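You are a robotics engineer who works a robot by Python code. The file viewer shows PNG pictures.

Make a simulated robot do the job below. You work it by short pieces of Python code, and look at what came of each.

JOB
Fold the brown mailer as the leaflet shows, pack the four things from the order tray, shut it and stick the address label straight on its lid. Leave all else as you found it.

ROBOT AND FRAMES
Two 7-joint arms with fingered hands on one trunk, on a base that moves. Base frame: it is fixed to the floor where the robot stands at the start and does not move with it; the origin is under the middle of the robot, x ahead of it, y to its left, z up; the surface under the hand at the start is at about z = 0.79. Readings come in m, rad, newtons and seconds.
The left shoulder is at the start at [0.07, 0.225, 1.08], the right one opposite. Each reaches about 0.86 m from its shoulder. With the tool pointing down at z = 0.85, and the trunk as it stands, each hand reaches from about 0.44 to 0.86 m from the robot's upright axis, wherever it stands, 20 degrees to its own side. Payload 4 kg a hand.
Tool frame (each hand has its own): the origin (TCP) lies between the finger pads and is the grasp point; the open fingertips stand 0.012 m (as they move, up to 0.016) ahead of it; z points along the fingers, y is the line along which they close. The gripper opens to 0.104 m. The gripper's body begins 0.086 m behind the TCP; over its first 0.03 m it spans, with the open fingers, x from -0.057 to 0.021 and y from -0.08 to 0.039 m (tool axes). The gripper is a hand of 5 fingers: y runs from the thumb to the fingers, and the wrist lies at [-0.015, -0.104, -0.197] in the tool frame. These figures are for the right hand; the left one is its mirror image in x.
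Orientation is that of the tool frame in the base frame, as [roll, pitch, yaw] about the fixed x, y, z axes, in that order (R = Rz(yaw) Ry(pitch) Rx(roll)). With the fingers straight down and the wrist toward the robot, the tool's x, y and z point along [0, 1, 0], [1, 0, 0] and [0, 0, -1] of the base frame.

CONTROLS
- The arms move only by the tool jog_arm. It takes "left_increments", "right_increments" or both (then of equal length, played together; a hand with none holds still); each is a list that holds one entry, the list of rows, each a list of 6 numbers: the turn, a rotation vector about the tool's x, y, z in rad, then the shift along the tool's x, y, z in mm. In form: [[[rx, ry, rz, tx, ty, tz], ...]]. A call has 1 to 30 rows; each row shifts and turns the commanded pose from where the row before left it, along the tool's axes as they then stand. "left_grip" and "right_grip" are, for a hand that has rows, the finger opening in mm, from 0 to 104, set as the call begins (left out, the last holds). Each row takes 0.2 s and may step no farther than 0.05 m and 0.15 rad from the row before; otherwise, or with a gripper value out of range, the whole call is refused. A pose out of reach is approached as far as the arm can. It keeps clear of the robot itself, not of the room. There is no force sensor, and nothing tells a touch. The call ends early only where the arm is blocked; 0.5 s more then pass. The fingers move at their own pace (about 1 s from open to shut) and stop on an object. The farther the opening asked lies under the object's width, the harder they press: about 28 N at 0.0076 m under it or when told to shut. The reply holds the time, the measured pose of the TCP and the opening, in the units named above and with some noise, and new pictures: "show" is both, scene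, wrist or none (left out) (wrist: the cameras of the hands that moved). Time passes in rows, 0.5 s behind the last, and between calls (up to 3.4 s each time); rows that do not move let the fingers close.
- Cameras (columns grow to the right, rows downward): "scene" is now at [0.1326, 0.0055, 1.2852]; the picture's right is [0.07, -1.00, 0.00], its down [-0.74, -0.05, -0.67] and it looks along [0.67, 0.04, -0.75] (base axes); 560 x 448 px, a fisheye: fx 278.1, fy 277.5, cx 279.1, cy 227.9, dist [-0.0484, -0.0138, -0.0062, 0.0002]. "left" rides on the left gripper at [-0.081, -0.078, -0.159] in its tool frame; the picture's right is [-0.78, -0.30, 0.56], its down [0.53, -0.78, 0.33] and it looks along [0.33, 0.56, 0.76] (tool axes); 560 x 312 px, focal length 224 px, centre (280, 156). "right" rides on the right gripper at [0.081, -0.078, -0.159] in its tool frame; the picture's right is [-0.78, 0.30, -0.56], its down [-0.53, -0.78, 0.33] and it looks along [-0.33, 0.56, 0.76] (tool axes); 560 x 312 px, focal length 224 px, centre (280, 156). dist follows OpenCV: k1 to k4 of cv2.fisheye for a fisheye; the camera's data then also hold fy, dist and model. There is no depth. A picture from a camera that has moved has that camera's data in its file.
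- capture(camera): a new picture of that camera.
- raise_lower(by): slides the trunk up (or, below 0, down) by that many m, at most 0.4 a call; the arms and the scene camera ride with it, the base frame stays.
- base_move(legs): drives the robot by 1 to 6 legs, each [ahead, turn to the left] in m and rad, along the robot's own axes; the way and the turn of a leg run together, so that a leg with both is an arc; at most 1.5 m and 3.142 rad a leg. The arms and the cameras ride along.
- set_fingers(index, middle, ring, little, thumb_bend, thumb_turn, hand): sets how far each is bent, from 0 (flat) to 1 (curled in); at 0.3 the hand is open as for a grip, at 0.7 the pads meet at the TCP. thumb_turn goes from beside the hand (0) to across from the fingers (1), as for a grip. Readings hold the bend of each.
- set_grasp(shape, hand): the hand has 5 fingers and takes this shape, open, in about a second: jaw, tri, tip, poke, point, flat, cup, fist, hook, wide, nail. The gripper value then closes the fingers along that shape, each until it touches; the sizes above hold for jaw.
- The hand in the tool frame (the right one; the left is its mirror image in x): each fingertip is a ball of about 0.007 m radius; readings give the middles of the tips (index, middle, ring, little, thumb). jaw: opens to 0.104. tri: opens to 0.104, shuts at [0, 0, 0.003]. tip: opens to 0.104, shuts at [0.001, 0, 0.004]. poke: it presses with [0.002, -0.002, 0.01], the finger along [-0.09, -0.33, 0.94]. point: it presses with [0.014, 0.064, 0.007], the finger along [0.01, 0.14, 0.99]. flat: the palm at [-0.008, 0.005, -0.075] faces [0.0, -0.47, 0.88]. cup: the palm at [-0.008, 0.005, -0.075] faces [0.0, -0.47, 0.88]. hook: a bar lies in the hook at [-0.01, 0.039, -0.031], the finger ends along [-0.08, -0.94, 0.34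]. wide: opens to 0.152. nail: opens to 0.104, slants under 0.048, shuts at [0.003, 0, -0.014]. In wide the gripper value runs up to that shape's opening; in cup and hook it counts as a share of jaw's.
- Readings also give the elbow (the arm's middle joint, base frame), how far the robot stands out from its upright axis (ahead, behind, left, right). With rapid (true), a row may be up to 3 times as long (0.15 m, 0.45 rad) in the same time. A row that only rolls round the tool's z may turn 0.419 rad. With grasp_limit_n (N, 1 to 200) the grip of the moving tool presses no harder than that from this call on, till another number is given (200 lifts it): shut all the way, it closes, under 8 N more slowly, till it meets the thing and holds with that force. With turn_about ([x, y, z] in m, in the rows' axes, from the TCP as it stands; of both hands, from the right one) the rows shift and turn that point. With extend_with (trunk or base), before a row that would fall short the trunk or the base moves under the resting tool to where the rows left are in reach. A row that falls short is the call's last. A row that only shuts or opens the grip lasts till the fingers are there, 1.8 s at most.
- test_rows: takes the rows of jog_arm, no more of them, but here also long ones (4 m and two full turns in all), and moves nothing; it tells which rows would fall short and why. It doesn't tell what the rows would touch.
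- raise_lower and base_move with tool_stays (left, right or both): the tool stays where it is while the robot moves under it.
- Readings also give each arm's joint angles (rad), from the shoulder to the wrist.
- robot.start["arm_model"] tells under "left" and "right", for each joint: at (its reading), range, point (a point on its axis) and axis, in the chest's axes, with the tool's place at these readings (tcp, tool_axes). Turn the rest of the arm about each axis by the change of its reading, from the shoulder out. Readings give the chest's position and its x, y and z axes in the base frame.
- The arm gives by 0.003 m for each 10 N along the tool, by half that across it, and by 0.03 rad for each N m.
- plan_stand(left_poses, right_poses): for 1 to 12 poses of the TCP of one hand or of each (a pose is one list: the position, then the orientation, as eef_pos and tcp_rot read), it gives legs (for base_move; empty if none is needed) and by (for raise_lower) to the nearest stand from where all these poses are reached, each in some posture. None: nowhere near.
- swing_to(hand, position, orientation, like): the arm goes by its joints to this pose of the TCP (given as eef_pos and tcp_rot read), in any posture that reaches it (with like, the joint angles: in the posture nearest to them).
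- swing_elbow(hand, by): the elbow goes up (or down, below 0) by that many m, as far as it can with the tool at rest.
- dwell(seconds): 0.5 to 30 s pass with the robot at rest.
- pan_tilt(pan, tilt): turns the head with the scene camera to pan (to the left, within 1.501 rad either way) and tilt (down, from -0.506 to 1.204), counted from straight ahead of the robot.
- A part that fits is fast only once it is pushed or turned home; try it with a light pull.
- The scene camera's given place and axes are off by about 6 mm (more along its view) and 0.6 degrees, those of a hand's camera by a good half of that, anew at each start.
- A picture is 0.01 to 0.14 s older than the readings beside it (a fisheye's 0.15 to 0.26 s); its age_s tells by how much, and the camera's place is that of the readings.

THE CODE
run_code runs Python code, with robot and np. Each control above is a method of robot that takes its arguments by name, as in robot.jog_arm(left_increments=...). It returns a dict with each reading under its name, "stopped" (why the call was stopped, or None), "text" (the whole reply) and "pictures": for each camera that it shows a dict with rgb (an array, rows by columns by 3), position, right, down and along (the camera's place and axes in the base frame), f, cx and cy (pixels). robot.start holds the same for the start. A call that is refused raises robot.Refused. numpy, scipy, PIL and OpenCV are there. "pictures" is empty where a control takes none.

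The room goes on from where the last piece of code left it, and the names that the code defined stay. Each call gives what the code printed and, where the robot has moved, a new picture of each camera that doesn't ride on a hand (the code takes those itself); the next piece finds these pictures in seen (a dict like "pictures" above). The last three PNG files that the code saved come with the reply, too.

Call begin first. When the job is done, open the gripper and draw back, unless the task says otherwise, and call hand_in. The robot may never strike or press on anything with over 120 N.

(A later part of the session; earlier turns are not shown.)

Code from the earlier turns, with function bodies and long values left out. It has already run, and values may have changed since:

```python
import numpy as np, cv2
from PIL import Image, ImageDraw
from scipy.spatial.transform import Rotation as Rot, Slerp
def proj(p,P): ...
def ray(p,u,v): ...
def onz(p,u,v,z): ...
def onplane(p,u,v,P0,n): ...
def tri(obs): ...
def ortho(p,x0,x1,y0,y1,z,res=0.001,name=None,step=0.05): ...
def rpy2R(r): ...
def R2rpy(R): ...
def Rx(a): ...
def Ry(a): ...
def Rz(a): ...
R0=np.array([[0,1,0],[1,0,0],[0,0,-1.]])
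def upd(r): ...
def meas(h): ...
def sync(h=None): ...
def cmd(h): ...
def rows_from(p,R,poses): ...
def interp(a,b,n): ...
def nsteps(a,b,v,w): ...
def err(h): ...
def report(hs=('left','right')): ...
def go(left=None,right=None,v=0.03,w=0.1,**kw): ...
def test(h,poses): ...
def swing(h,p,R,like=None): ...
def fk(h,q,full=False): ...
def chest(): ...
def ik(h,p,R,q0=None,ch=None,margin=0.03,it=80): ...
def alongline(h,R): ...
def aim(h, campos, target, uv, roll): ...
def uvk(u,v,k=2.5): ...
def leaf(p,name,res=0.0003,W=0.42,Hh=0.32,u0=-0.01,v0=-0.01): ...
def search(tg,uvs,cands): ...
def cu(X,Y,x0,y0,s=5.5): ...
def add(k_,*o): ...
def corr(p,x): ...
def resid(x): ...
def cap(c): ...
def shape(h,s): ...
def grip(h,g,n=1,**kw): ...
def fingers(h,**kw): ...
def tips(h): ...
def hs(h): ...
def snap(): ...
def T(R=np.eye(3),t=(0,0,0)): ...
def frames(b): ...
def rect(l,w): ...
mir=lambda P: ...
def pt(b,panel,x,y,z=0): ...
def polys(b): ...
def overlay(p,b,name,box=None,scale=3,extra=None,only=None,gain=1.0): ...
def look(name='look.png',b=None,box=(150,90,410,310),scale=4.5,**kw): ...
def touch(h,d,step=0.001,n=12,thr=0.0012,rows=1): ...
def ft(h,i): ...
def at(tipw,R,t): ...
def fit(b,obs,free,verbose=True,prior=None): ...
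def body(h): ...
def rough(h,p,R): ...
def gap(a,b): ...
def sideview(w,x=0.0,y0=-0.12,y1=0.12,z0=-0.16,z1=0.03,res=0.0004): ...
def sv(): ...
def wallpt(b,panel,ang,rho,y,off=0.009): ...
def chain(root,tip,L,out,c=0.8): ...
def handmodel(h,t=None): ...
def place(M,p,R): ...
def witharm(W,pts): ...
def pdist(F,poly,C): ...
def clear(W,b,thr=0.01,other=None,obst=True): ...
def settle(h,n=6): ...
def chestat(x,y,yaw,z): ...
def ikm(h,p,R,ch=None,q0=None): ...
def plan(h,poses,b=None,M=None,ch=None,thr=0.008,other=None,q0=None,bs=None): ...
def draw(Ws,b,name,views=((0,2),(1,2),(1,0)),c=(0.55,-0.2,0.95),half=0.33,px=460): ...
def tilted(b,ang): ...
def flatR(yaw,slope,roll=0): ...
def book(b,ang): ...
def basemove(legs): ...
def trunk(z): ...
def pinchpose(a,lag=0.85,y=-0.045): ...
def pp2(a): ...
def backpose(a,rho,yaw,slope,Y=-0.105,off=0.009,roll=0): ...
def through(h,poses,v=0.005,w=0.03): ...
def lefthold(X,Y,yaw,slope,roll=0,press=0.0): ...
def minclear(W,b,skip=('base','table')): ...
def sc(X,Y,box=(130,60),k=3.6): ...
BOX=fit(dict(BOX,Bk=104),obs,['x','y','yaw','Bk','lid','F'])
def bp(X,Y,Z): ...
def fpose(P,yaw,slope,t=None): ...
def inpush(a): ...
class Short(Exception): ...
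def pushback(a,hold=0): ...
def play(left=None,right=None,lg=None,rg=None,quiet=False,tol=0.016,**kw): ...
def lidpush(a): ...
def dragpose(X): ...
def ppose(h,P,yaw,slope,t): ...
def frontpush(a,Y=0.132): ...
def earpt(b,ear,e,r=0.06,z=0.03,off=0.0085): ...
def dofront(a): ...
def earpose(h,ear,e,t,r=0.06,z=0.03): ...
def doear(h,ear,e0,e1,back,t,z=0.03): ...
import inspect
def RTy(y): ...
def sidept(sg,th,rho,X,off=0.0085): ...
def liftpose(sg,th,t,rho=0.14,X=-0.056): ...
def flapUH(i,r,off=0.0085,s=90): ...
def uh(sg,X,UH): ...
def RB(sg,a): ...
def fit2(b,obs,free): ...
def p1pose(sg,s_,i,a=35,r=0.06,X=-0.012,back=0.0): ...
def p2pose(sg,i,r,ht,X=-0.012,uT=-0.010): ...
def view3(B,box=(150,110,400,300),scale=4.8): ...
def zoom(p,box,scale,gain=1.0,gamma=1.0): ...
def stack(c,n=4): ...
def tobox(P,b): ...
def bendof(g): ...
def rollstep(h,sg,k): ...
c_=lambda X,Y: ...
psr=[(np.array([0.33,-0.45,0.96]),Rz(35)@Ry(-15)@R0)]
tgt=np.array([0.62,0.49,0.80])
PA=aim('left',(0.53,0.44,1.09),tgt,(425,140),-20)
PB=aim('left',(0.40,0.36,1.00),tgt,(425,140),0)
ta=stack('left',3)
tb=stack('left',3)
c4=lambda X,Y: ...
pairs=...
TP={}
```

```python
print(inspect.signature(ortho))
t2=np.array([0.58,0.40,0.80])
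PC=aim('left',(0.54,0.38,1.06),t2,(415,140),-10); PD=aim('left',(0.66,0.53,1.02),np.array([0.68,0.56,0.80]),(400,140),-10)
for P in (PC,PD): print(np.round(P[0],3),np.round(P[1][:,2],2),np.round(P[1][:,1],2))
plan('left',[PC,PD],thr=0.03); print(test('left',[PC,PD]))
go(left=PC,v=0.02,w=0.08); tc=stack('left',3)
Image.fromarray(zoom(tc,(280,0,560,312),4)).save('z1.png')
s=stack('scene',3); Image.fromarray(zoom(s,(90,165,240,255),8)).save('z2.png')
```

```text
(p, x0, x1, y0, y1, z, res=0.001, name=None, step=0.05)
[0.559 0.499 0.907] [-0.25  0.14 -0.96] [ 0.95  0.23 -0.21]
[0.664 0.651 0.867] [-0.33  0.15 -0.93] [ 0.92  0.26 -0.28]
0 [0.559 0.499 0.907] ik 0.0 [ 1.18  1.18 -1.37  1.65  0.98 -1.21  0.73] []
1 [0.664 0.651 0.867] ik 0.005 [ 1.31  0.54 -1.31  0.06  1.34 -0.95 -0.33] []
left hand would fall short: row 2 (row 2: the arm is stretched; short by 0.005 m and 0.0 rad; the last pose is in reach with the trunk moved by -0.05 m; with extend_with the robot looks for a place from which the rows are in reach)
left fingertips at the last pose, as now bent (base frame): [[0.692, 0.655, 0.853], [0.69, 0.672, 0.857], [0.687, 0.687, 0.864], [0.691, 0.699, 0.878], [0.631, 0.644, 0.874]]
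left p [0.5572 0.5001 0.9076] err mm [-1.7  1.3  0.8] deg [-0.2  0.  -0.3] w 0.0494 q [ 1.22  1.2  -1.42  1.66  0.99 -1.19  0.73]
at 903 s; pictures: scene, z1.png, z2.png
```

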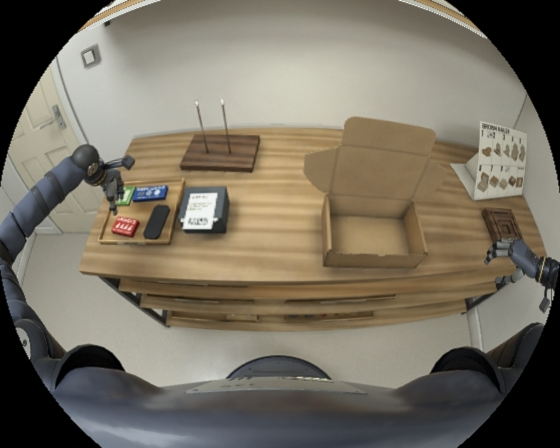

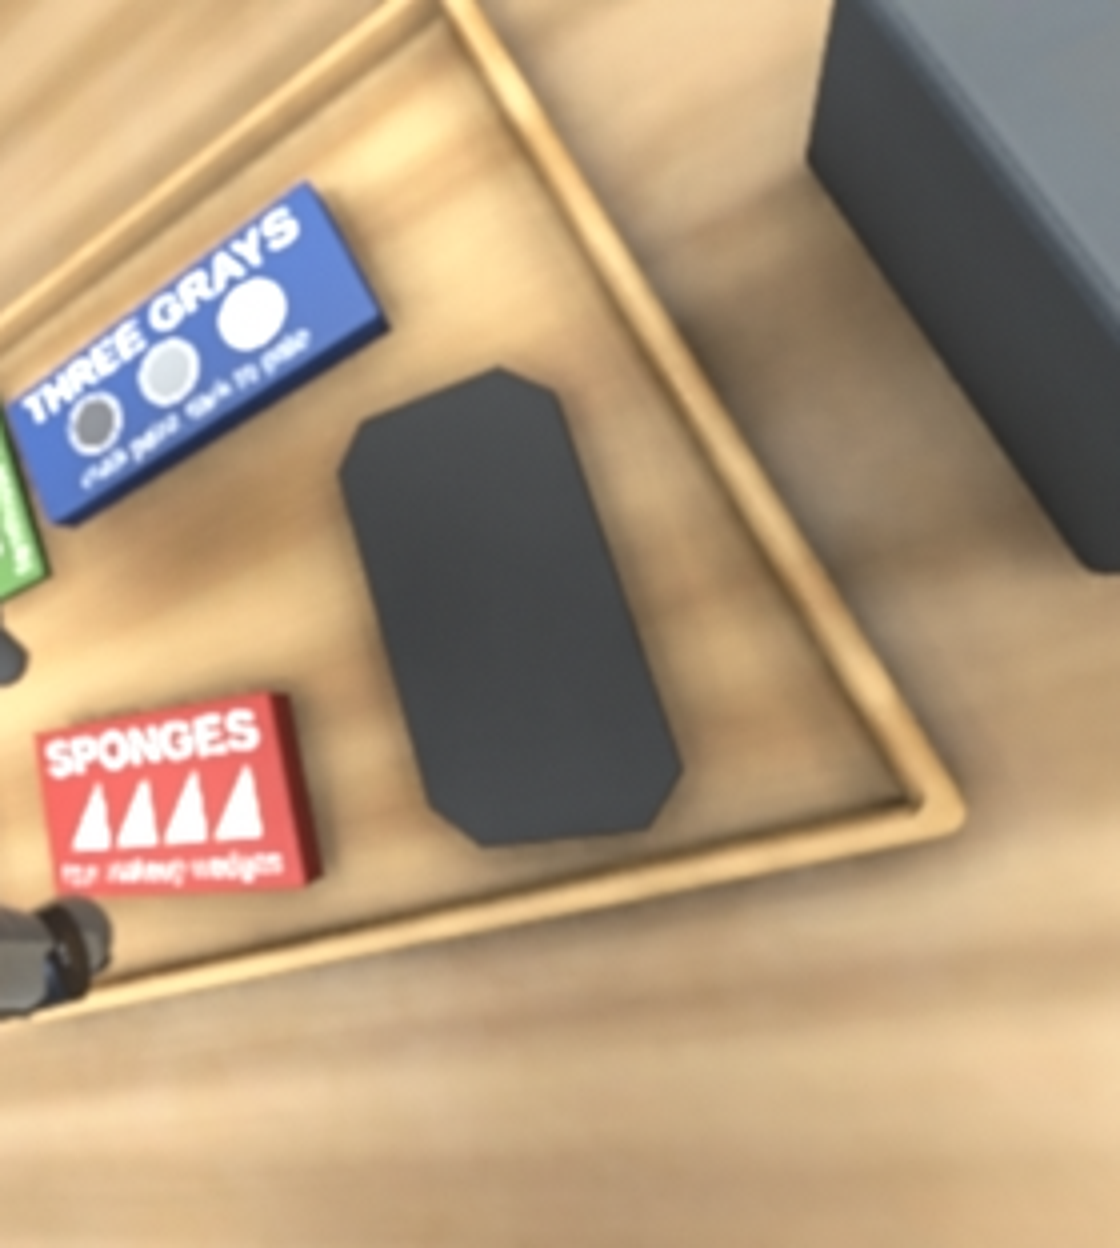

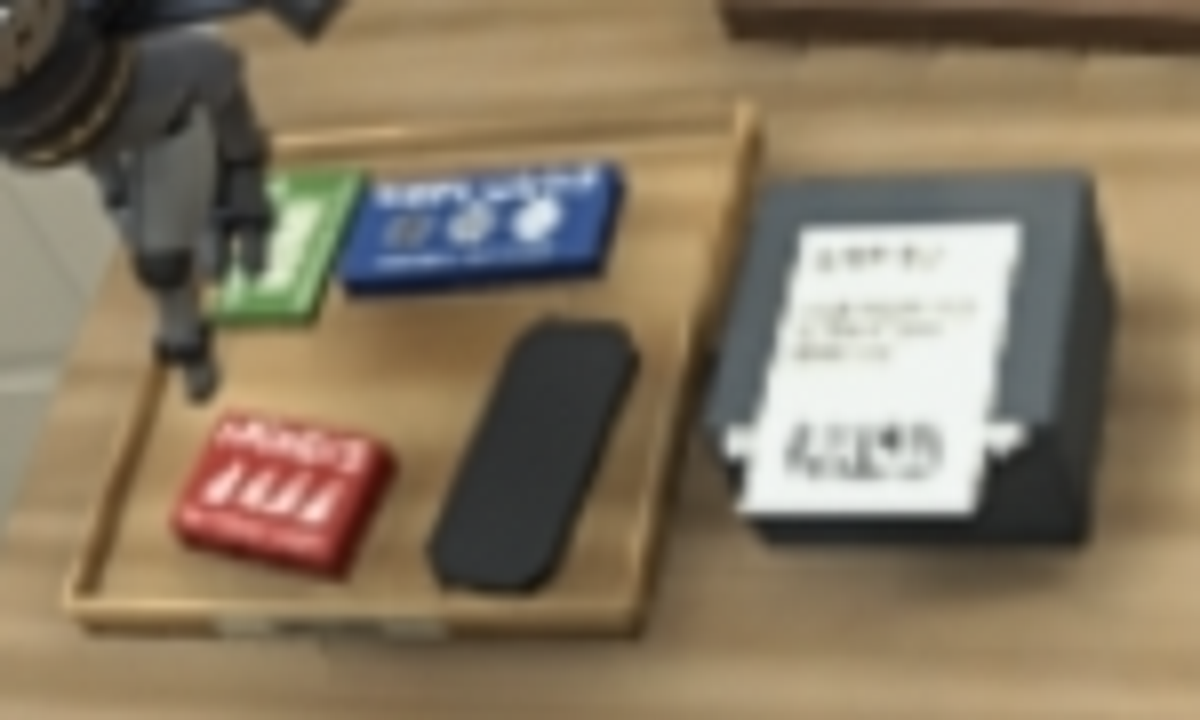

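```python
blk=np.array([onz(tc,*c4(*q),0.805) for q in ((360,421),(338,474),(428,803),(480,846),(648,828),(684,768),(555,393),(498,365))]); print(np.round(blk,4), blk.mean(0))
for k,q in dict(red_FL=(37,733),red_FR=(274,691),red_NR=(305,886),blue_FR=(304,180),blue_NR=(387,316),blue_NL=(52,517),blk_1=(360,421),blk_3=(428,803),blk_4=(480,846)).items():
    o=tri([(ta,*c4(*pairs[k][0])),(tb,*c4(*pairs[k][1])),(tc,*c4(*q))]); print(k,np.round(o[0],4),np.round(o[1],4))
for k,q in dict(rimNR_in=(920,805),rimR_in=(560,170),rimNR_out=(968,818)).items(): print(k,np.round(onz(tc,*c4(*q),0.812),4))
print(np.round(onz(tc,*c4(808,158),0.79),4),np.round(onz(tc,*c4(1095,572),0.79),4))
c8=lambda X,Y: cu(X,Y,90,165,8)
for k,q in dict(red_NR=(332,556),red_FR=(380,437),blue_NR=(598,261),blue_FR=(612,163),blue_NL=(340,280)).items(): print(k,np.round(onz(s,*c8(*q),0.8125),4))
```

```text
[[0.632  0.4246 0.805 ]
 [0.6208 0.4355 0.805 ]
 [0.528  0.4467 0.805 ]
 [0.5147 0.4388 0.805 ]
 [0.5101 0.4032 0.805 ]
 [0.521  0.3916 0.805 ]
 [0.6145 0.3809 0.805 ]
 [0.628  0.3891 0.805 ]] [0.5711 0.4138 0.805 ]
red_FL [0.5829 0.5534 0.8163] [0.0004 0.0003 0.0004]
red_FR [0.5689 0.4732 0.8131] [0.0006 0.0008 0.0009]
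red_NR [0.5162 0.4835 0.8132] [0.0006 0.0001 0.0006]
blue_FR [0.7032 0.41   0.8124] [0.0011 0.0005 0.0012]
blue_NR [0.6538 0.4068 0.813 ] [0.0015 0.0002 0.0015]
blue_NL [0.6501 0.5245 0.8126] [0.0005 0.0005 0.0004]
blk_1 [0.6316 0.4239 0.8059] [0.0008 0.0005 0.0005]
blk_3 [0.5278 0.4461 0.8057] [0.0008 0.0005 0.0004]
blk_4 [0.5148 0.4375 0.8056] [0.0005 0.0006 0.0011]
rimNR_in [0.5041 0.3588 0.812 ]
rimR_in [0.6631 0.3593 0.812 ]
rimNR_out [0.5001 0.3534 0.812 ]
[0.6436 0.3168 0.79  ] [0.5371 0.3153 0.79  ]
red_NR [0.5189 0.48   0.8125]
red_FR [0.5714 0.4751 0.8125]
blue_NR [0.653  0.4024 0.8125]
blue_FR [0.7038 0.4104 0.8125]
blue_NL [0.6487 0.5214 0.8125]
at 903 s; pictures: none, as the robot has not moved
```

```python
def goto(h,P,v=0.01,w=0.06,it=1,quiet=False):
    play(**{h:through(h,[P],v=v,w=w)},quiet=True)
    for _ in range(it):
        p,R=meas(h); e=P[0]-p; c=cmd(h)
        if np.linalg.norm(e)>0.0012: play(**{h:[(c[0]+e,c[1])]},quiet=True)
    if not quiet: print(h,'at',np.round(meas(h)[0],4),'miss mm',np.round((meas(h)[0]-P[0])*1000,1))
def rel(h,d,v=0.005,quiet=False):
    c=cmd(h); play(**{h:through(h,[(c[0]+np.array(d,float),c[1])],v=v)},quiet=quiet)
def marks(p,pts,box=None,scale=2,col=(255,0,0)):
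    from PIL import ImageDraw
    box=box or (0,0,p['rgb'].shape[1],p['rgb'].shape[0]); im=Image.fromarray(zoom(p,box,scale)); d=ImageDraw.Draw(im)
    for q in pts:
        u,v=proj(p,np.array(q,float))[0]; x=(u-box[0]+0.5)*scale; y=(v-box[1]+0.5)*scale; d.ellipse([x-2.5,y-2.5,x+2.5,y+2.5],outline=col)
    return np.array(im)
shape('left','tri'); grip('left',61,2); hs('left')
Rg=Rz(2.8)@R0; cB=np.array([0.6750,0.4660])
print(test('left',[(np.r_[cB,0.89],Rg),(np.r_[cB,0.809],Rg)]))
go(left=(np.r_[cB,0.89],Rg),v=0.02,w=0.08); goto('left',(np.r_[cB,0.832],Rg),v=0.008)
w=cap('left'); s=cap('scene'); print(np.round(tips('left'),4))
feet=[np.r_[t_[:2],0.8055] for t_ in tips('left')[[0,1,4]]]
Image.fromarray(marks(w,feet+[TP[k] for k in ('blue_FL','blue_FR','blue_NR','blue_NL')],(140,40,460,312),3.6)).save('w.png')
```

```text
tri 0.0604 [0.47, 0.47, 0.95, 0.96, 0.47, 1.0] 
   [[-0.0079, 0.0374, 0.0042], [0.0096, 0.038, 0.0039], [0.0255, -0.0074, -0.055], [0.0356, -0.0079, -0.0623], [0.0001, -0.0382, 0.0033]]
every row is in reach
left fingertips at the last pose, as now bent (base frame): [[0.711, 0.461, 0.805], [0.711, 0.478, 0.805], [0.666, 0.492, 0.864], [0.664, 0.503, 0.871], [0.636, 0.465, 0.806]]
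left p [0.6741 0.4674 0.8885] err mm [-0.9  1.4 -1.5] deg [ 0.2 -0.   0.2] w 0.061 q [ 1.18  1.   -1.39  1.3   1.1  -0.78  0.5 ]
left at [0.6749 0.4652 0.833 ] miss mm [-0.1 -0.8  1. ]
[[0.7127 0.4593 0.8288]
 [0.7123 0.4768 0.8291]
 [0.6662 0.4902 0.888 ]
 [0.6651 0.5002 0.8954]
 [0.6362 0.4631 0.8297]]
at 910 s; pictures: scene, w.png
```

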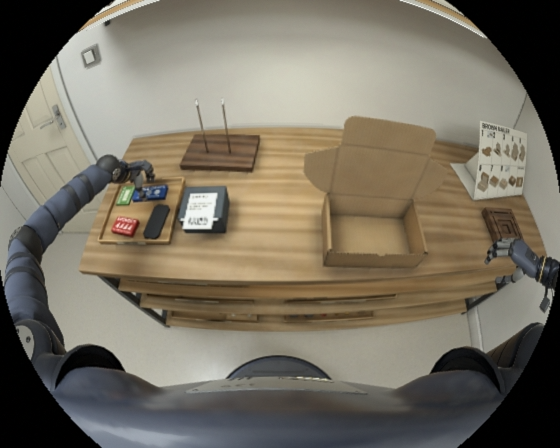

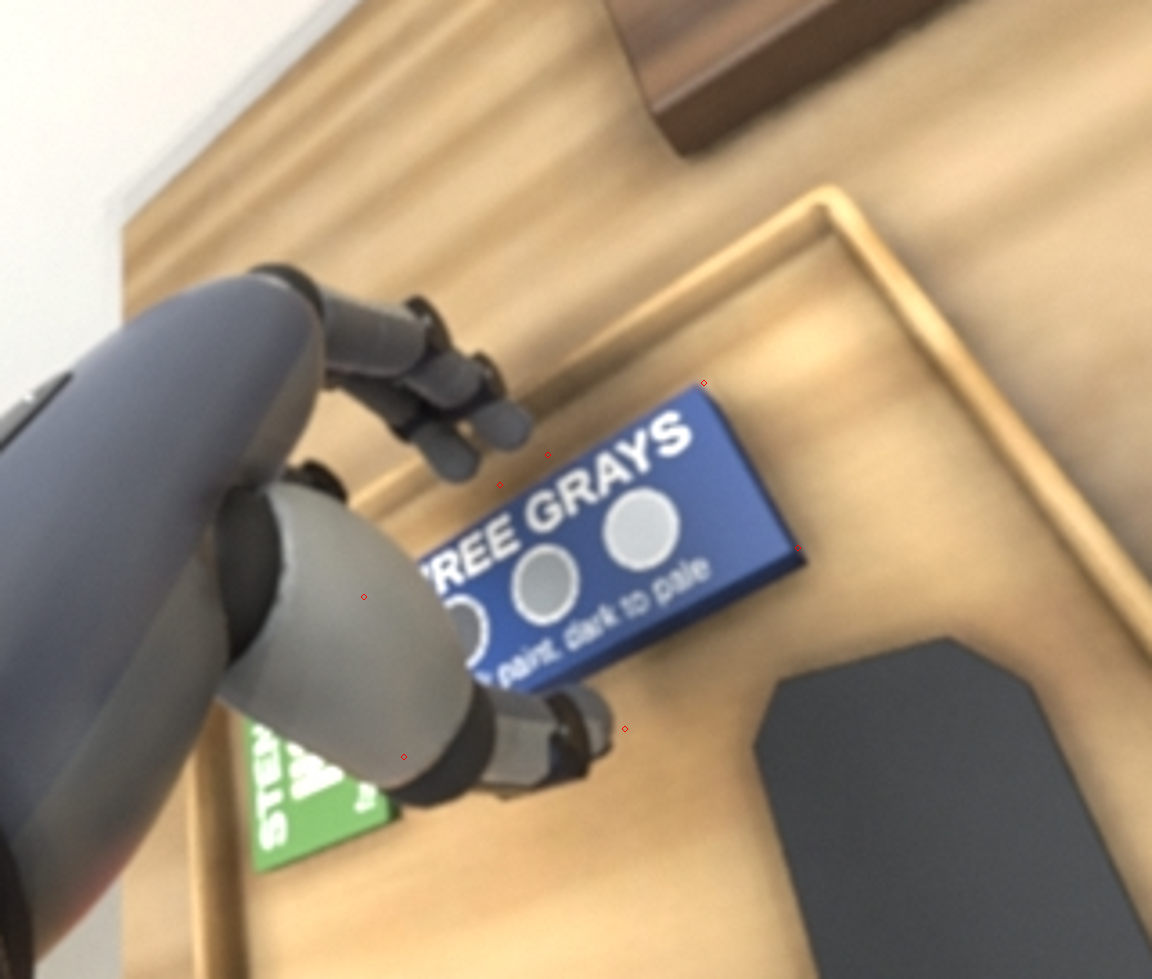

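```python
rel('left',[0,0,0.810-meas('left')[0][2]],v=0.004)
grip('left',0,1,grasp_limit_n=12); upd(robot.dwell(seconds=0.5)); hs('left'); print(np.round(tips('left')[[0,1,4]],4)); G=meas('left')
rel('left',[0,0,0.03],v=0.005); hs('left')
w=cap('left'); Image.fromarray(zoom(w,(140,40,460,312),3.6)).save('w.png')
```

```text
left p [0.6757 0.4644 0.8092] err mm [-1.   1.4 -0.5] deg [ 0.2 -0.1  0.2] w 0.061 q [ 1.07  0.9  -1.43  1.14  1.07 -0.62  0.51]
tri 0.0438 [0.53, 0.53, 1.0, 1.0, 0.54, 1.0] 
   [[-0.0079, 0.0288, 0.004], [0.0087, 0.0293, 0.0038], [0.025, -0.0072, -0.0641], [0.0364, -0.0072, -0.0697], [-0.0005, -0.031, 0.0026]]
[[0.7058 0.4583 0.8059]
 [0.7054 0.4749 0.8062]
 [0.6457 0.4626 0.8073]]
left p [0.6769 0.4644 0.8401] err mm [0.2 1.4 0.4] deg [ 0.2 -0.1  0.2] w 0.0438 q [ 1.11  0.93 -1.41  1.21  1.07 -0.68  0.51]
tri 0.0438 [0.53, 0.53, 1.0, 1.0, 0.54, 1.0] 
   [[-0.0079, 0.0288, 0.004], [0.0087, 0.0293, 0.0038], [0.0258, -0.0039, -0.0658], [0.0366, -0.0058, -0.0709], [-0.0008, -0.0312, 0.0034]]
at 915 s; pictures: scene, w.png
```

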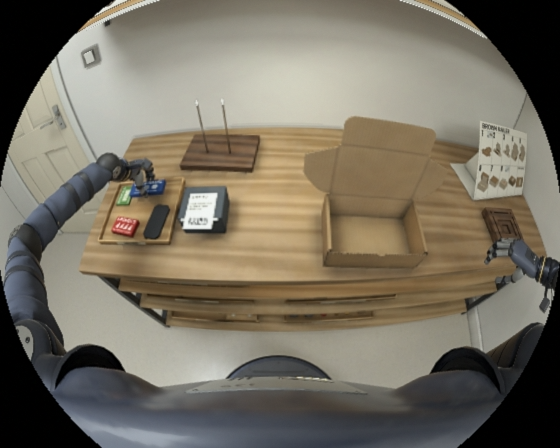

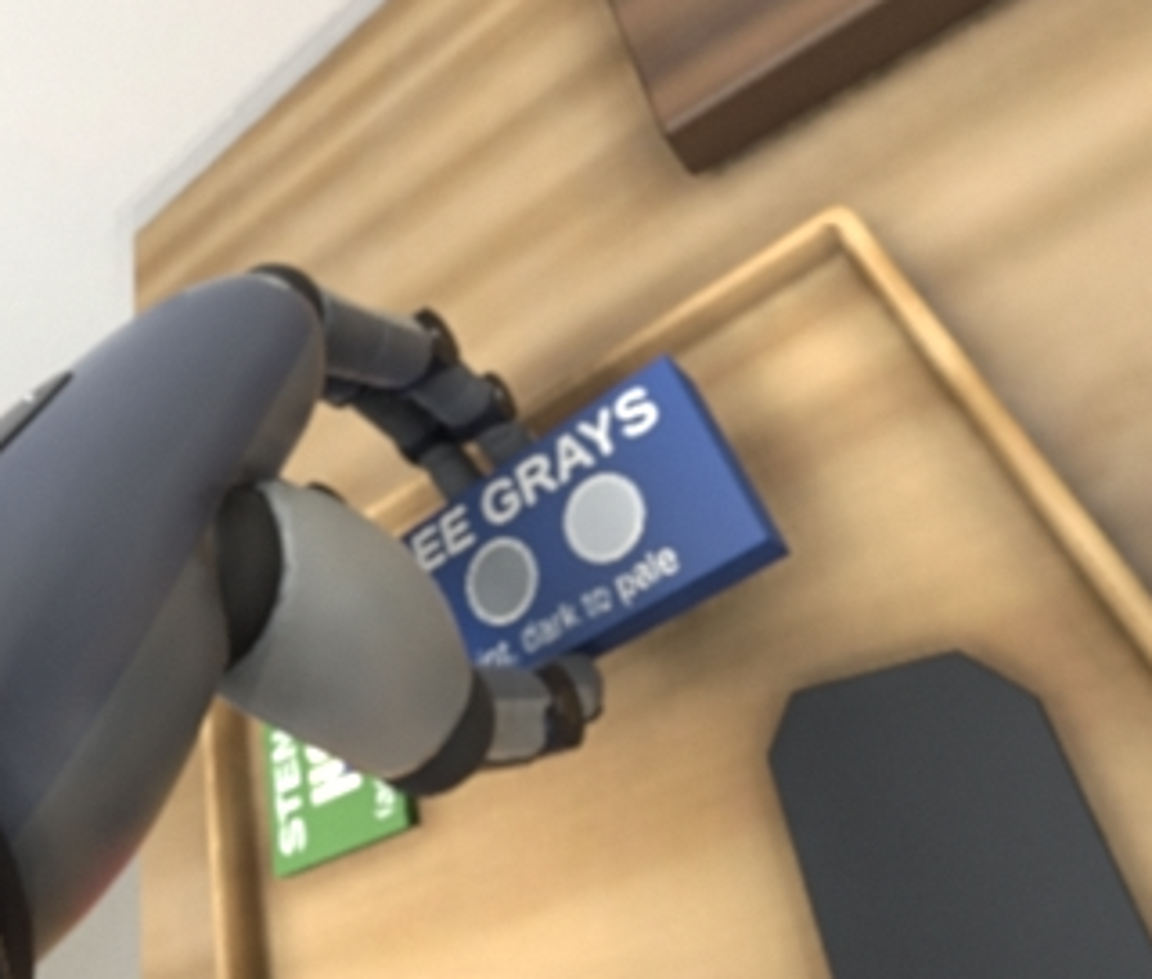

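```python
Rp=Rz(-90+BOX['yaw'])@R0
def carry(X,Y,Rp,z=0.93,via=(0.53,0.22)):
    p,R=cmd('left'); tgt=bp(X,Y,0); Rm=Slerp([0,1],Rot.from_matrix([R,Rp]))(0.7).as_matrix()
    ps=[(np.r_[p[:2],z],R),(np.r_[via,z+0.01],Rm),(np.r_[tgt[:2],z],Rp)]
    plan('left',ps+[(np.r_[tgt[:2],0.81],Rp)],thr=0.012); t_=test('left',ps+[(np.r_[tgt[:2],0.81],Rp)]); print(t_)
    return ps
ps=carry(0.006,0.046,Rp)
play(left=through('left',ps,v=0.016,w=0.07)); hs('left')
w=cap('left'); s=cap('scene'); overlay(w,BOX,'w.png',scale=2); overlay(s,BOX,'look.png',(270,110,470,290),5.5)
```

```text
0 [0.677 0.463 0.93 ] ik 0.0 [ 1.25  1.01 -1.37  1.34  1.14 -0.87  0.48] []
1 [0.53 0.22 0.94] ik 0.0 [ 1.24  0.97 -1.4   1.85  1.56 -0.9  -0.33] []
2 [ 0.524 -0.147  0.93 ] ik 0.0 [ 1.3  -0.08 -1.46  1.11  1.58 -0.99 -0.54] []
3 [ 0.524 -0.147  0.81 ] ik 0.0 [ 1.1  -0.15 -1.51  0.88  1.56 -0.86 -0.76] [(8.5, 'indextip', 'table'), (8.6, 'thumbtip', 'table'), (8.7, 'middletip', 'table')]
every row is in reach
left fingertips at the last pose, as now bent (base frame): [[0.514, -0.174, 0.807], [0.531, -0.175, 0.807], [0.548, -0.143, 0.877], [0.56, -0.142, 0.882], [0.524, -0.114, 0.808]]
left p [ 0.5228 -0.1474  0.9336] err mm [-1.1 -0.9  3.6] deg [-0.   0.1  0.3] w 0.0433 q [ 1.33 -0.07 -1.51  1.13  1.63 -0.96 -0.52]
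tri 0.0433 [0.53, 0.53, 1.0, 1.0, 0.54, 1.0] 
   [[-0.0087, 0.0291, 0.0043], [0.0087, 0.0293, 0.0038], [0.0258, -0.0039, -0.0658], [0.0366, -0.0058, -0.0709], [-0.0008, -0.0312, 0.0034]]
at 925 s; pictures: scene, w.png, look.png
```

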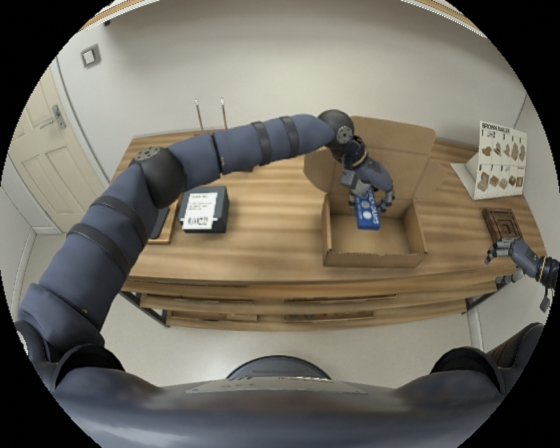

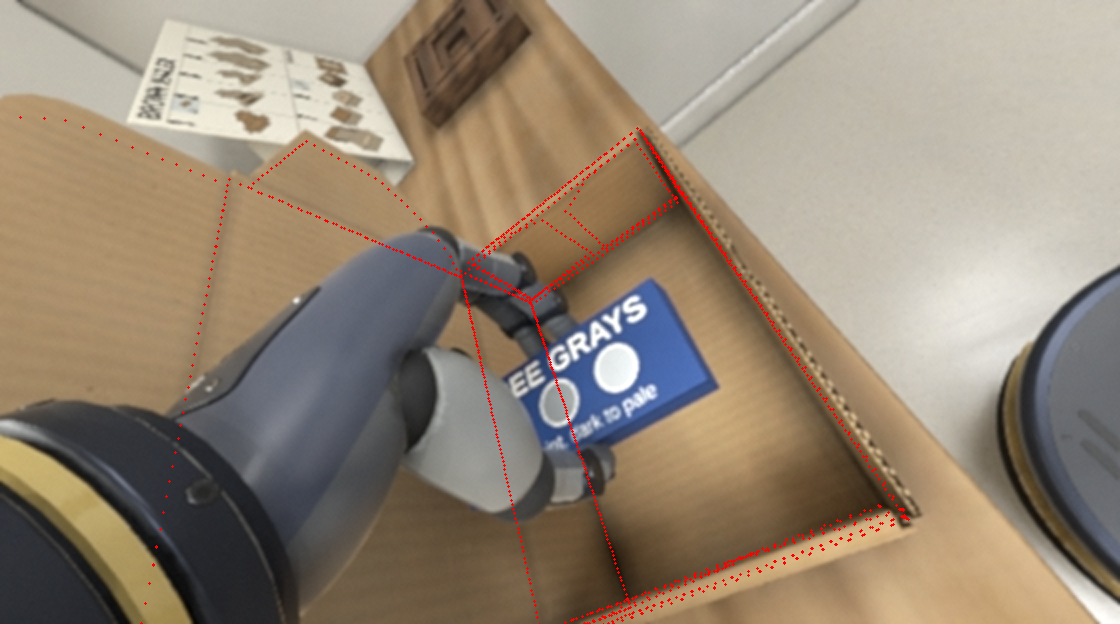

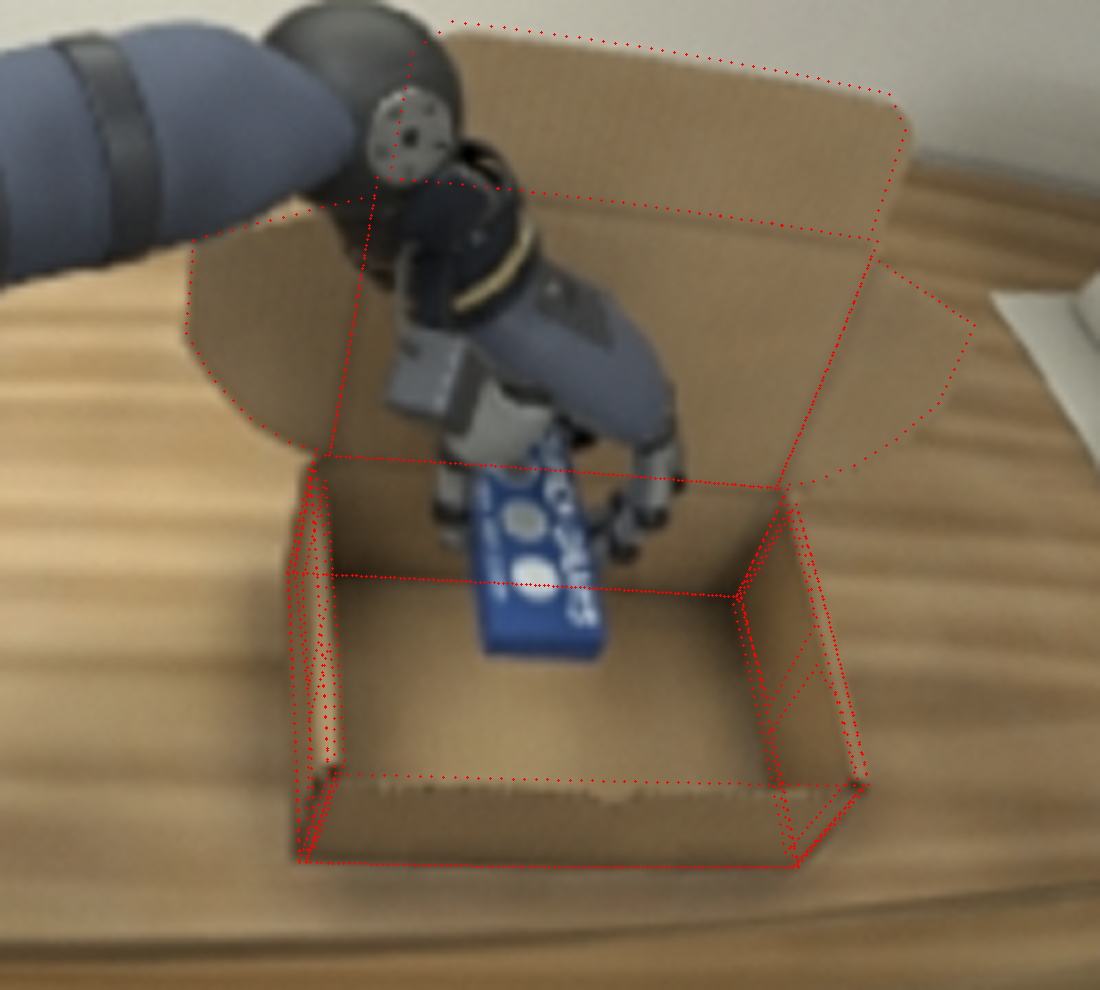

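```python
tgt=bp(0.006,0.046,0)
goto('left',(np.r_[tgt[:2],0.825],Rp),v=0.009)
rel('left',[0,0,0.8055-meas('left')[0][2]],v=0.003)
a_=zoom(cap('left'),(140,40,460,312),2)
grip('left',62,1)
rel('left',[0,0,0.03],v=0.006,quiet=True); b_=zoom(cap('left'),(140,40,460,312),2)
rel('left',[0,0,0.10],v=0.015)
Image.fromarray(np.hstack([a_,b_])).save('w.png'); overlay(cap('scene'),BOX,'look.png',(270,110,470,290),5.5)
```

```text
left at [ 0.5243 -0.1468  0.8238] miss mm [ 0.4 -0.3 -1.2]
left p [ 0.5246 -0.1459  0.807 ] err mm [-0.5  1.5  2.6] deg [-0.1  0.1 -0.1] w 0.0433 q [ 1.11 -0.15 -1.54  0.87  1.61 -0.84 -0.78]
left p [ 0.5229 -0.1465  0.9379] err mm [-2.2  0.9  3.5] deg [-0.   0.  -0.1] w 0.0632 q [ 1.34 -0.07 -1.5   1.13  1.64 -0.97 -0.53]
at 936 s; pictures: scene, w.png, look.png
```

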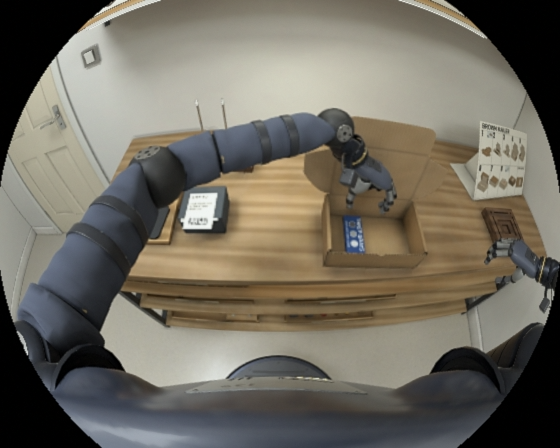

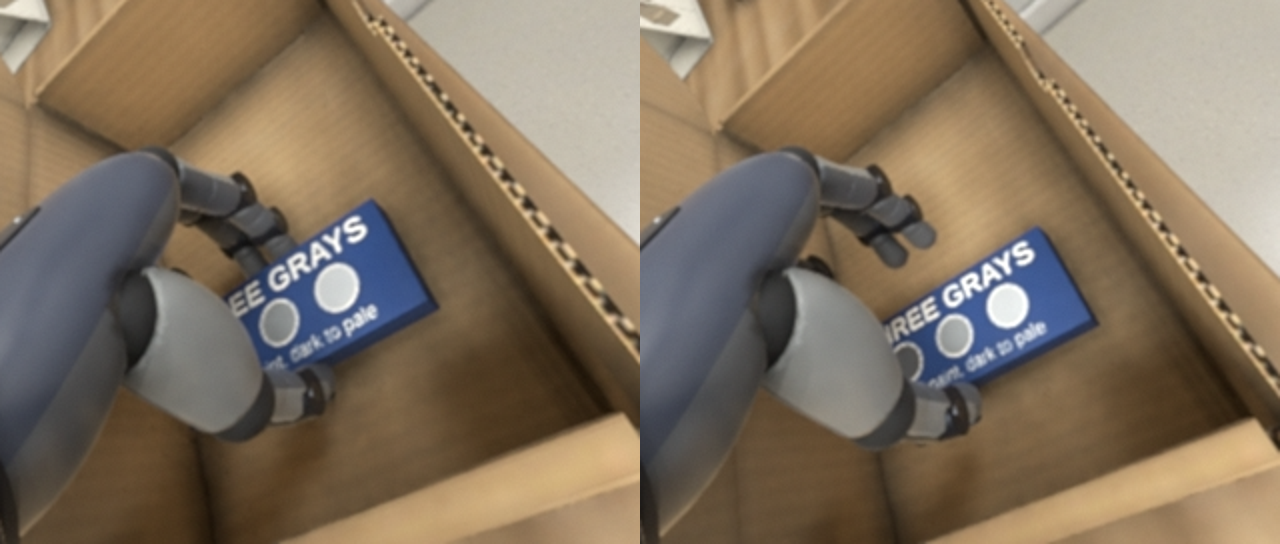

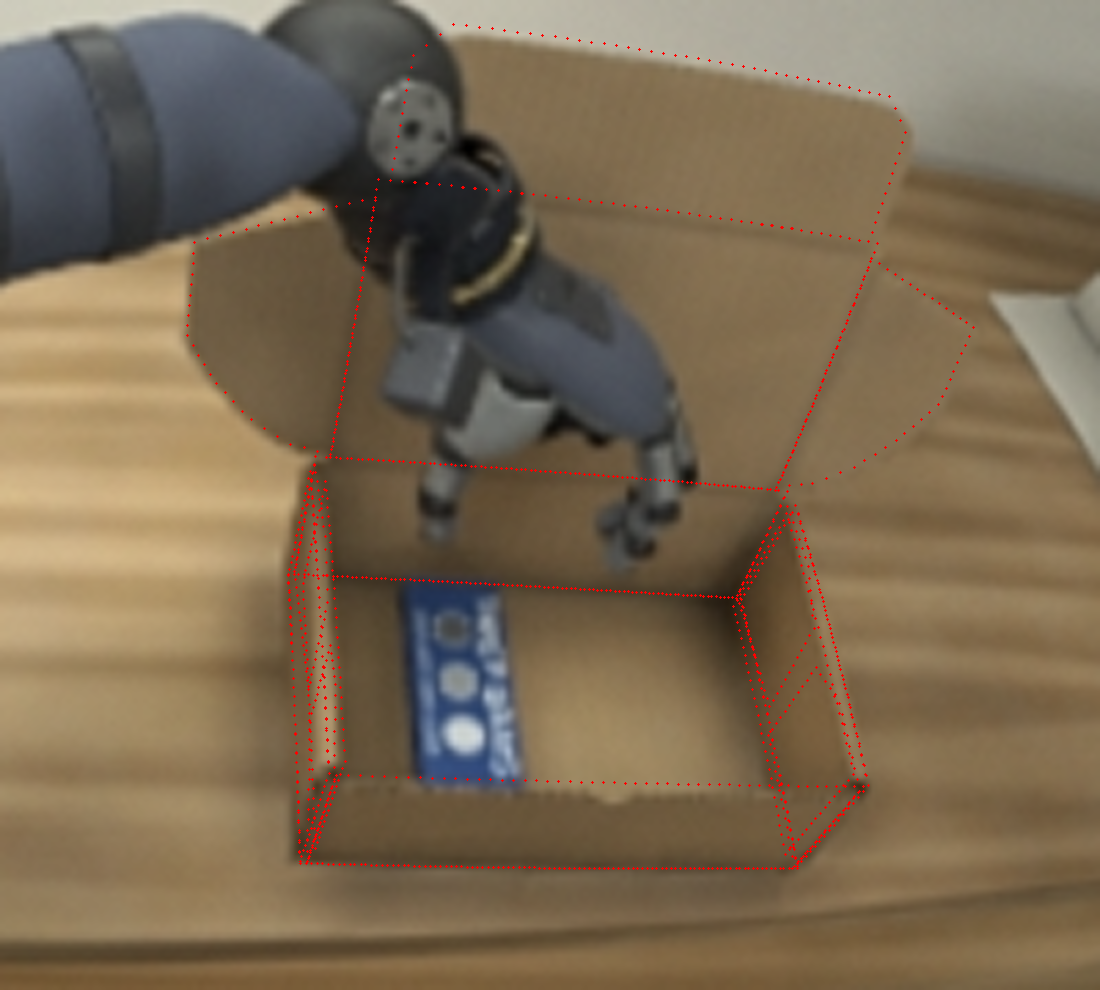

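```python
Rg=Rz(-96.9)@R0; cK=np.array([0.5711,0.4138])
ps=[(np.array([0.50,0.05,0.95]),Rp),(np.r_[cK,0.94],Rg),(np.r_[cK,0.86],Rg)]
plan('left',ps+[(np.r_[cK,0.81],Rg)],thr=0.012); print(test('left',ps+[(np.r_[cK,0.807],Rg)]))
play(left=through('left',ps,v=0.025,w=0.07),lg=70)
goto('left',(np.r_[cK,0.825],Rg),v=0.008)
w=cap('left'); print(np.round(tips('left')[[0,1,4]],4))
feet=[np.r_[t_[:2],0.805] for t_ in tips('left')[[0,1,4]]]
Image.fromarray(marks(w,feet+list(blk),(140,40,460,312),3.6)).save('w.png')
```

```text
0 [0.5  0.05 0.95] ik 0.0 [ 1.33  0.53 -1.48  1.7   1.69 -0.99 -0.56] []
1 [0.571 0.414 0.94 ] ik 0.0 [ 1.28  0.95 -1.34  1.1   2.07 -1.49 -1.61] []
2 [0.571 0.414 0.86 ] ik 0.0 [ 1.15  0.88 -1.36  0.98  2.07 -1.4  -1.74] []
3 [0.571 0.414 0.81 ] ik 0.0 [ 1.08  0.81 -1.37  0.85  2.08 -1.36 -1.85] [(8.2, 'middletip', 'table'), (8.5, 'indextip', 'table'), (8.9, 'thumbtip', 'table')]
every row is in reach
left fingertips at the last pose, as now bent (base frame): [[0.557, 0.378, 0.805], [0.574, 0.376, 0.805], [0.596, 0.419, 0.865], [0.607, 0.419, 0.871], [0.575, 0.454, 0.806]]
left p [0.5703 0.416  0.8613] err mm [-0.8  2.2  1.3] deg [-0.3  0.   0.1] w 0.0714 q [ 1.13  0.88 -1.31  0.98  2.05 -1.42 -1.74]
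left at [0.5717 0.4151 0.8234] miss mm [ 0.6  1.3 -1.6]
[[0.5576 0.3753 0.8196]
 [0.5749 0.3717 0.8191]
 [0.5765 0.4574 0.8194]]
at 944 s; pictures: scene, w.png
```

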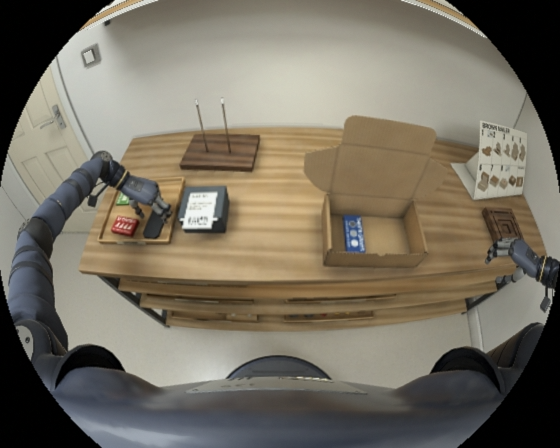

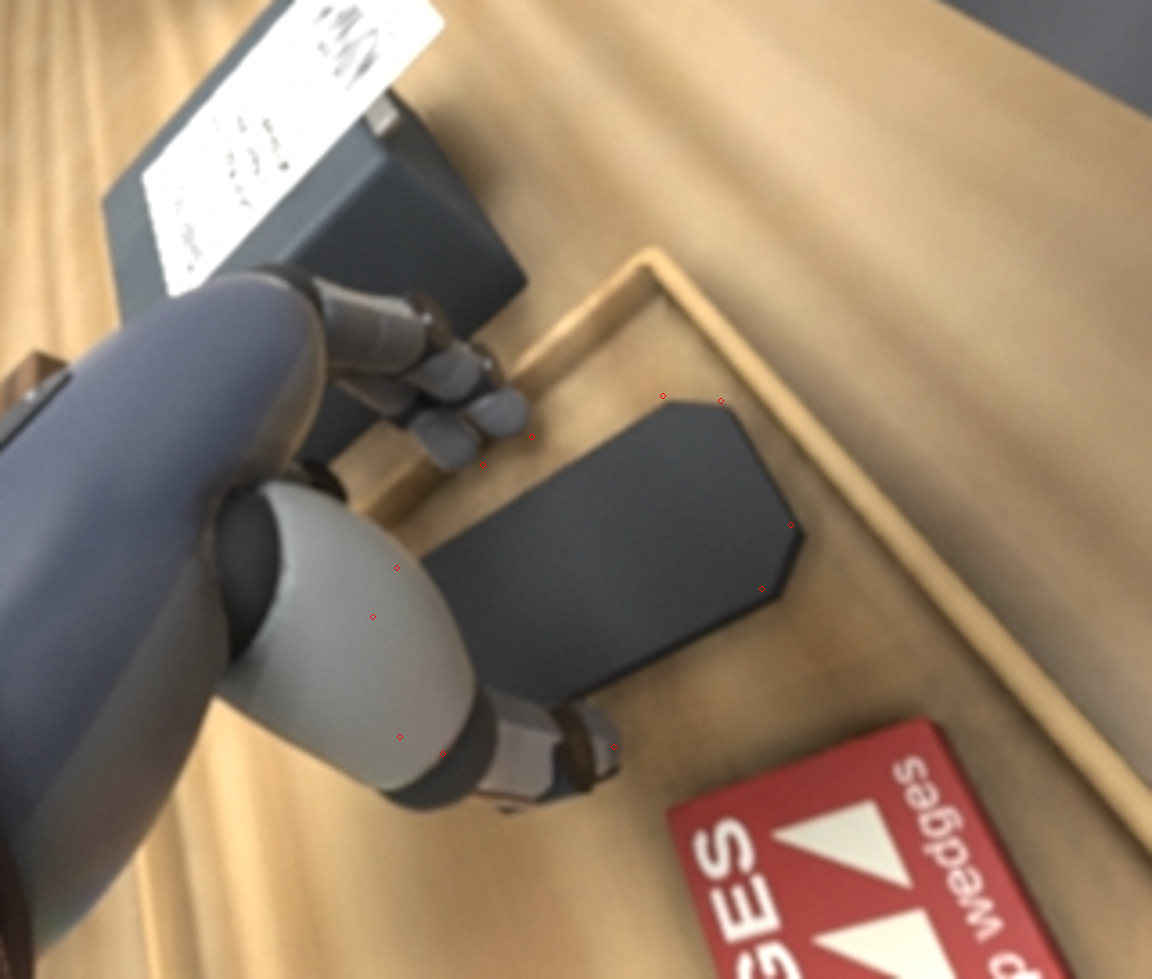

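```python
def probe(h,z0,z1,step=0.001):
    rel(h,[0,0,z0-meas(h)[0][2]],v=0.003,quiet=True); e0=meas(h)[0][2]-cmd(h)[0][2]; log=[]
    while meas(h)[0][2]>z1:
        rel(h,[0,0,-step],quiet=True); e=meas(h)[0][2]-cmd(h)[0][2]; log.append((round(meas(h)[0][2],4),round((e-e0)*1000,1)))
        if e-e0>0.0022: break
    print(log); return meas(h)[0][2]
rel('left',[0,0.001,0],quiet=True)
zt=probe('left',0.812,0.803); hs('left'); print(np.round(tips('left')[[0,1,4]],4))
w=cap('left'); Image.fromarray(zoom(w,(140,40,460,312),3.6)).save('w.png')
```

```text
[(np.float64(0.8124), np.float64(-0.3)), (np.float64(0.8107), np.float64(-1.0)), (np.float64(0.8104), np.float64(-0.3)), (np.float64(0.811), np.float64(1.3)), (np.float64(0.8104), np.float64(1.7)), (np.float64(0.8104), np.float64(2.7))]
tri 0.071 [0.43, 0.44, 0.95, 0.96, 0.43, 0.99] 
   [[-0.0094, 0.0412, 0.004], [0.008, 0.0403, 0.0041], [0.0246, -0.0069, -0.0564], [0.0363, -0.0075, -0.0621], [-0.0002, -0.0426, 0.0038]]
[[0.5574 0.3761 0.8068]
 [0.5748 0.375  0.8068]
 [0.5763 0.4583 0.8061]]
at 948 s; pictures: scene, w.png
```

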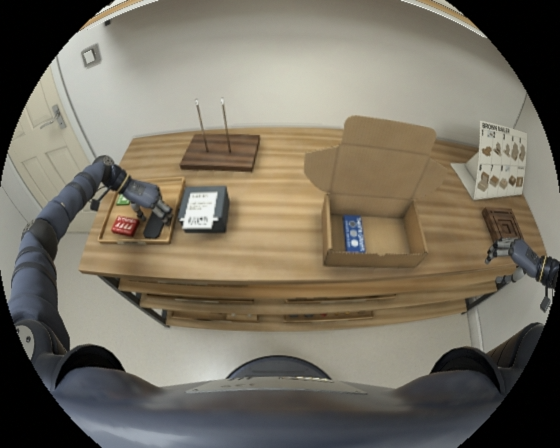

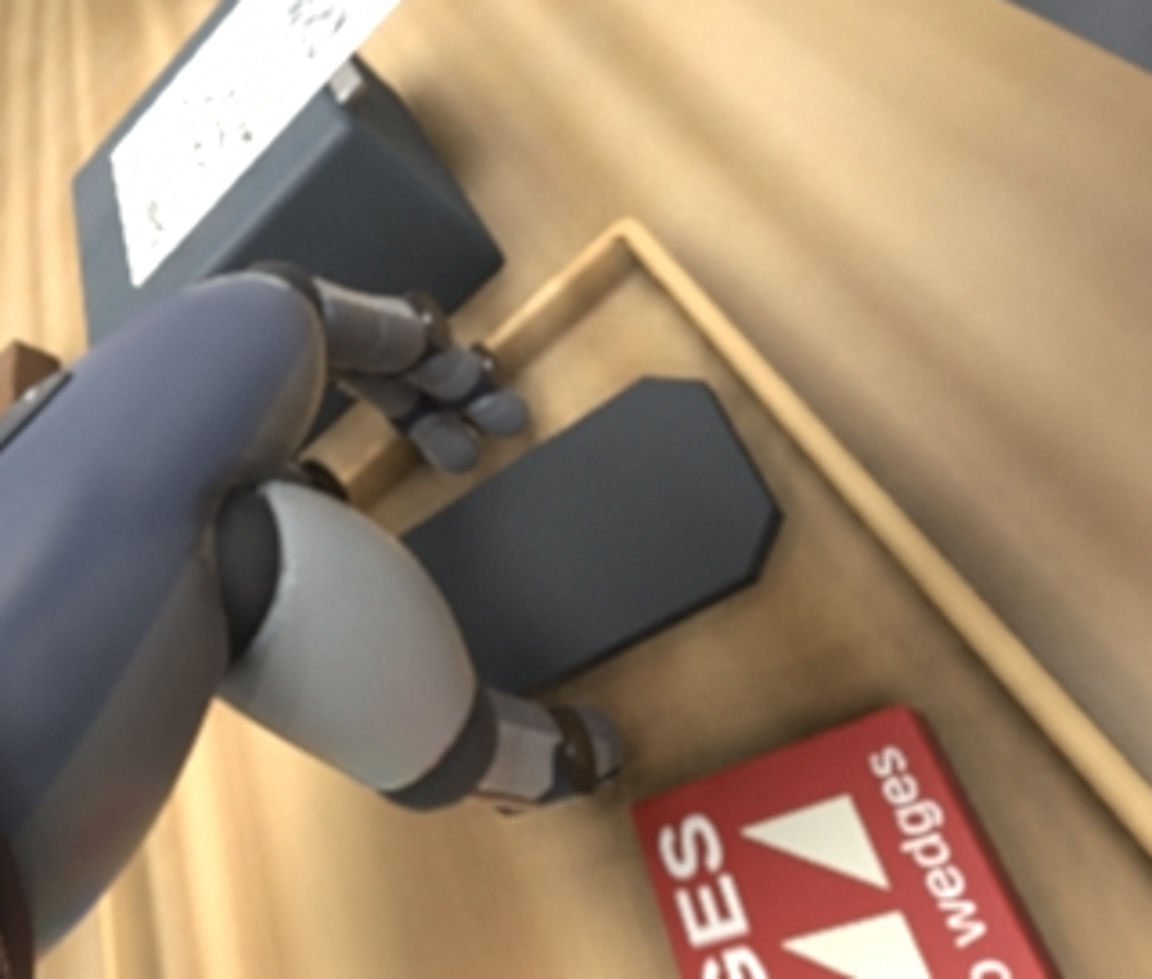

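```python
rel('left',[0,-0.001,0.0018],quiet=True)
grip('left',0,1,grasp_limit_n=8); upd(robot.dwell(seconds=0.7)); hs('left'); print(np.round(tips('left')[[0,1,4]],4))
a_=zoom(cap('left'),(180,90,400,290),2.8)
rel('left',[0,0,0.014],v=0.003); hs('left')
b_=zoom(cap('left'),(180,90,400,290),2.8); Image.fromarray(np.hstack([a_,b_])).save('w.png')
```

```text
tri 0.0505 [0.5, 0.5, 0.99, 1.0, 0.5, 1.0] 
   [[-0.009, 0.0331, 0.0033], [0.0092, 0.0326, 0.0037], [0.025, -0.007, -0.0609], [0.0364, -0.0078, -0.0663], [-0.0003, -0.0332, 0.0029]]
[[0.5583 0.3819 0.8047]
 [0.5764 0.3802 0.8043]
 [0.5747 0.4467 0.8049]]
left p [0.5699 0.4133 0.823 ] err mm [-1.2  0.9  2.2] deg [-0.1  0.   0.1] w 0.0504 q [ 1.1   0.83 -1.35  0.9   2.07 -1.37 -1.81]
tri 0.0504 [0.5, 0.5, 1.0, 1.0, 0.51, 1.0] 
   [[-0.009, 0.0331, 0.0033], [0.0092, 0.0326, 0.0037], [0.0248, -0.0049, -0.0653], [0.037, -0.0039, -0.0709], [-0.0003, -0.0332, 0.0029]]
at 952 s; pictures: scene, w.png
```

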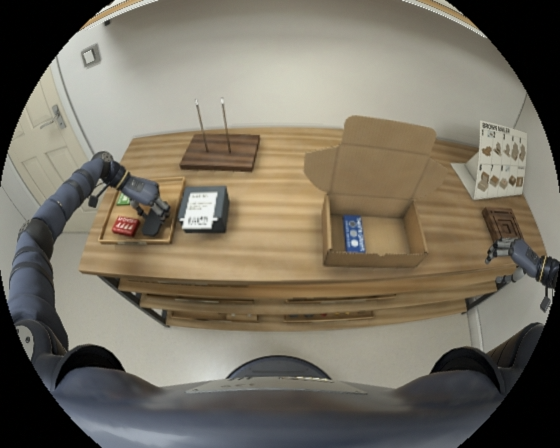

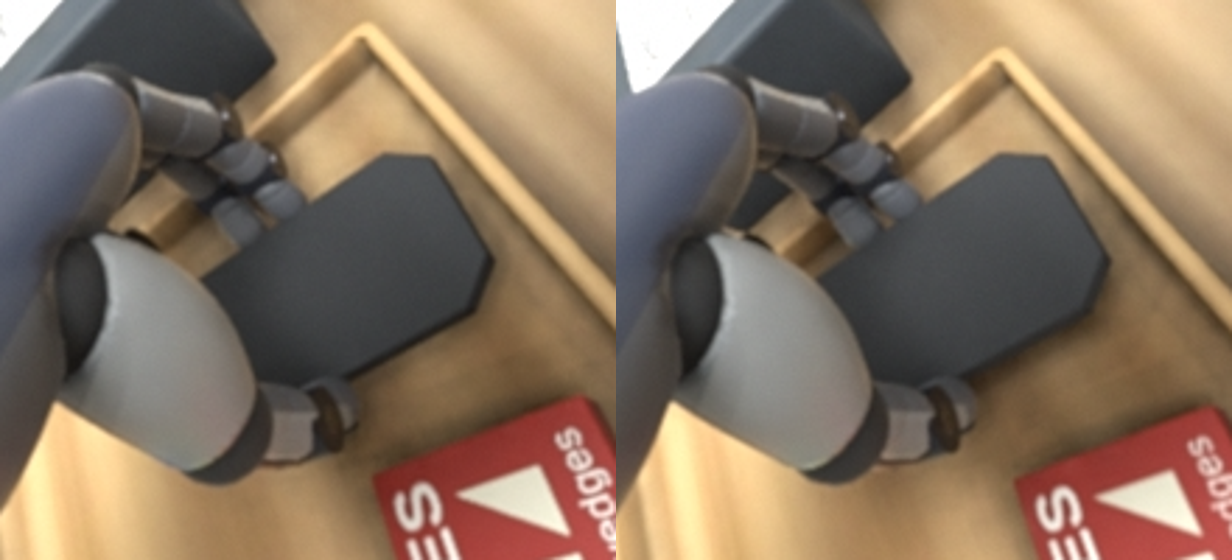

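```python
w0=stack('left',2); upd(robot.dwell(seconds=5)); w1=stack('left',2)
def darkmask(w): 
    g=w['rgb'].astype(float); m=(np.abs(g[...,0]-g[...,2])<22)&(g.mean(2)<110); m[:,:300]=False; m[:135]=False; m[215:]=False; return m
m0,m1=darkmask(w0),darkmask(w1); print(m0.sum(),m1.sum(),np.argwhere(m0).mean(0),np.argwhere(m1).mean(0))
ps=carry(0.006,-0.04,Rp,z=0.915,via=(0.50,0.16))
```

```text
3133 3122 [181.2898 323.9917] [181.4465 324.0102]
0 [0.571 0.412 0.915] ik 0.0 [ 1.24  0.94 -1.34  1.08  2.07 -1.46 -1.64] []
1 [0.5   0.16  0.925] ik 0.0 [ 1.26  0.79 -1.45  1.75  1.81 -1.03 -0.84] []
2 [ 0.52  -0.232  0.915] ik 0.004 [ 1.33 -0.37 -1.57  0.73  1.73 -0.91 -0.65] []
3 [ 0.52  -0.232  0.81 ] ik 0.026 [ 1.09 -0.37 -1.49  0.61  1.53 -0.83 -0.77] [(8.4, 'indextip', 'table'), (8.8, 'middletip', 'table'), (9.1, 'thumbtip', 'table')]
left hand would fall short: row 3, 4 (row 3: the arm would meet the robot's body; short by 0.005 m and 0.0 rad; the last pose is in reach with the trunk moved by -0.15 m; with extend_with the robot looks for a place from which the rows are in reach)
left fingertips at the last pose, as now bent (base frame): [[0.508, -0.264, 0.808], [0.527, -0.264, 0.808], [0.545, -0.227, 0.877], [0.557, -0.228, 0.883], [0.521, -0.197, 0.809]]
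at 957 s; pictures: scene
```

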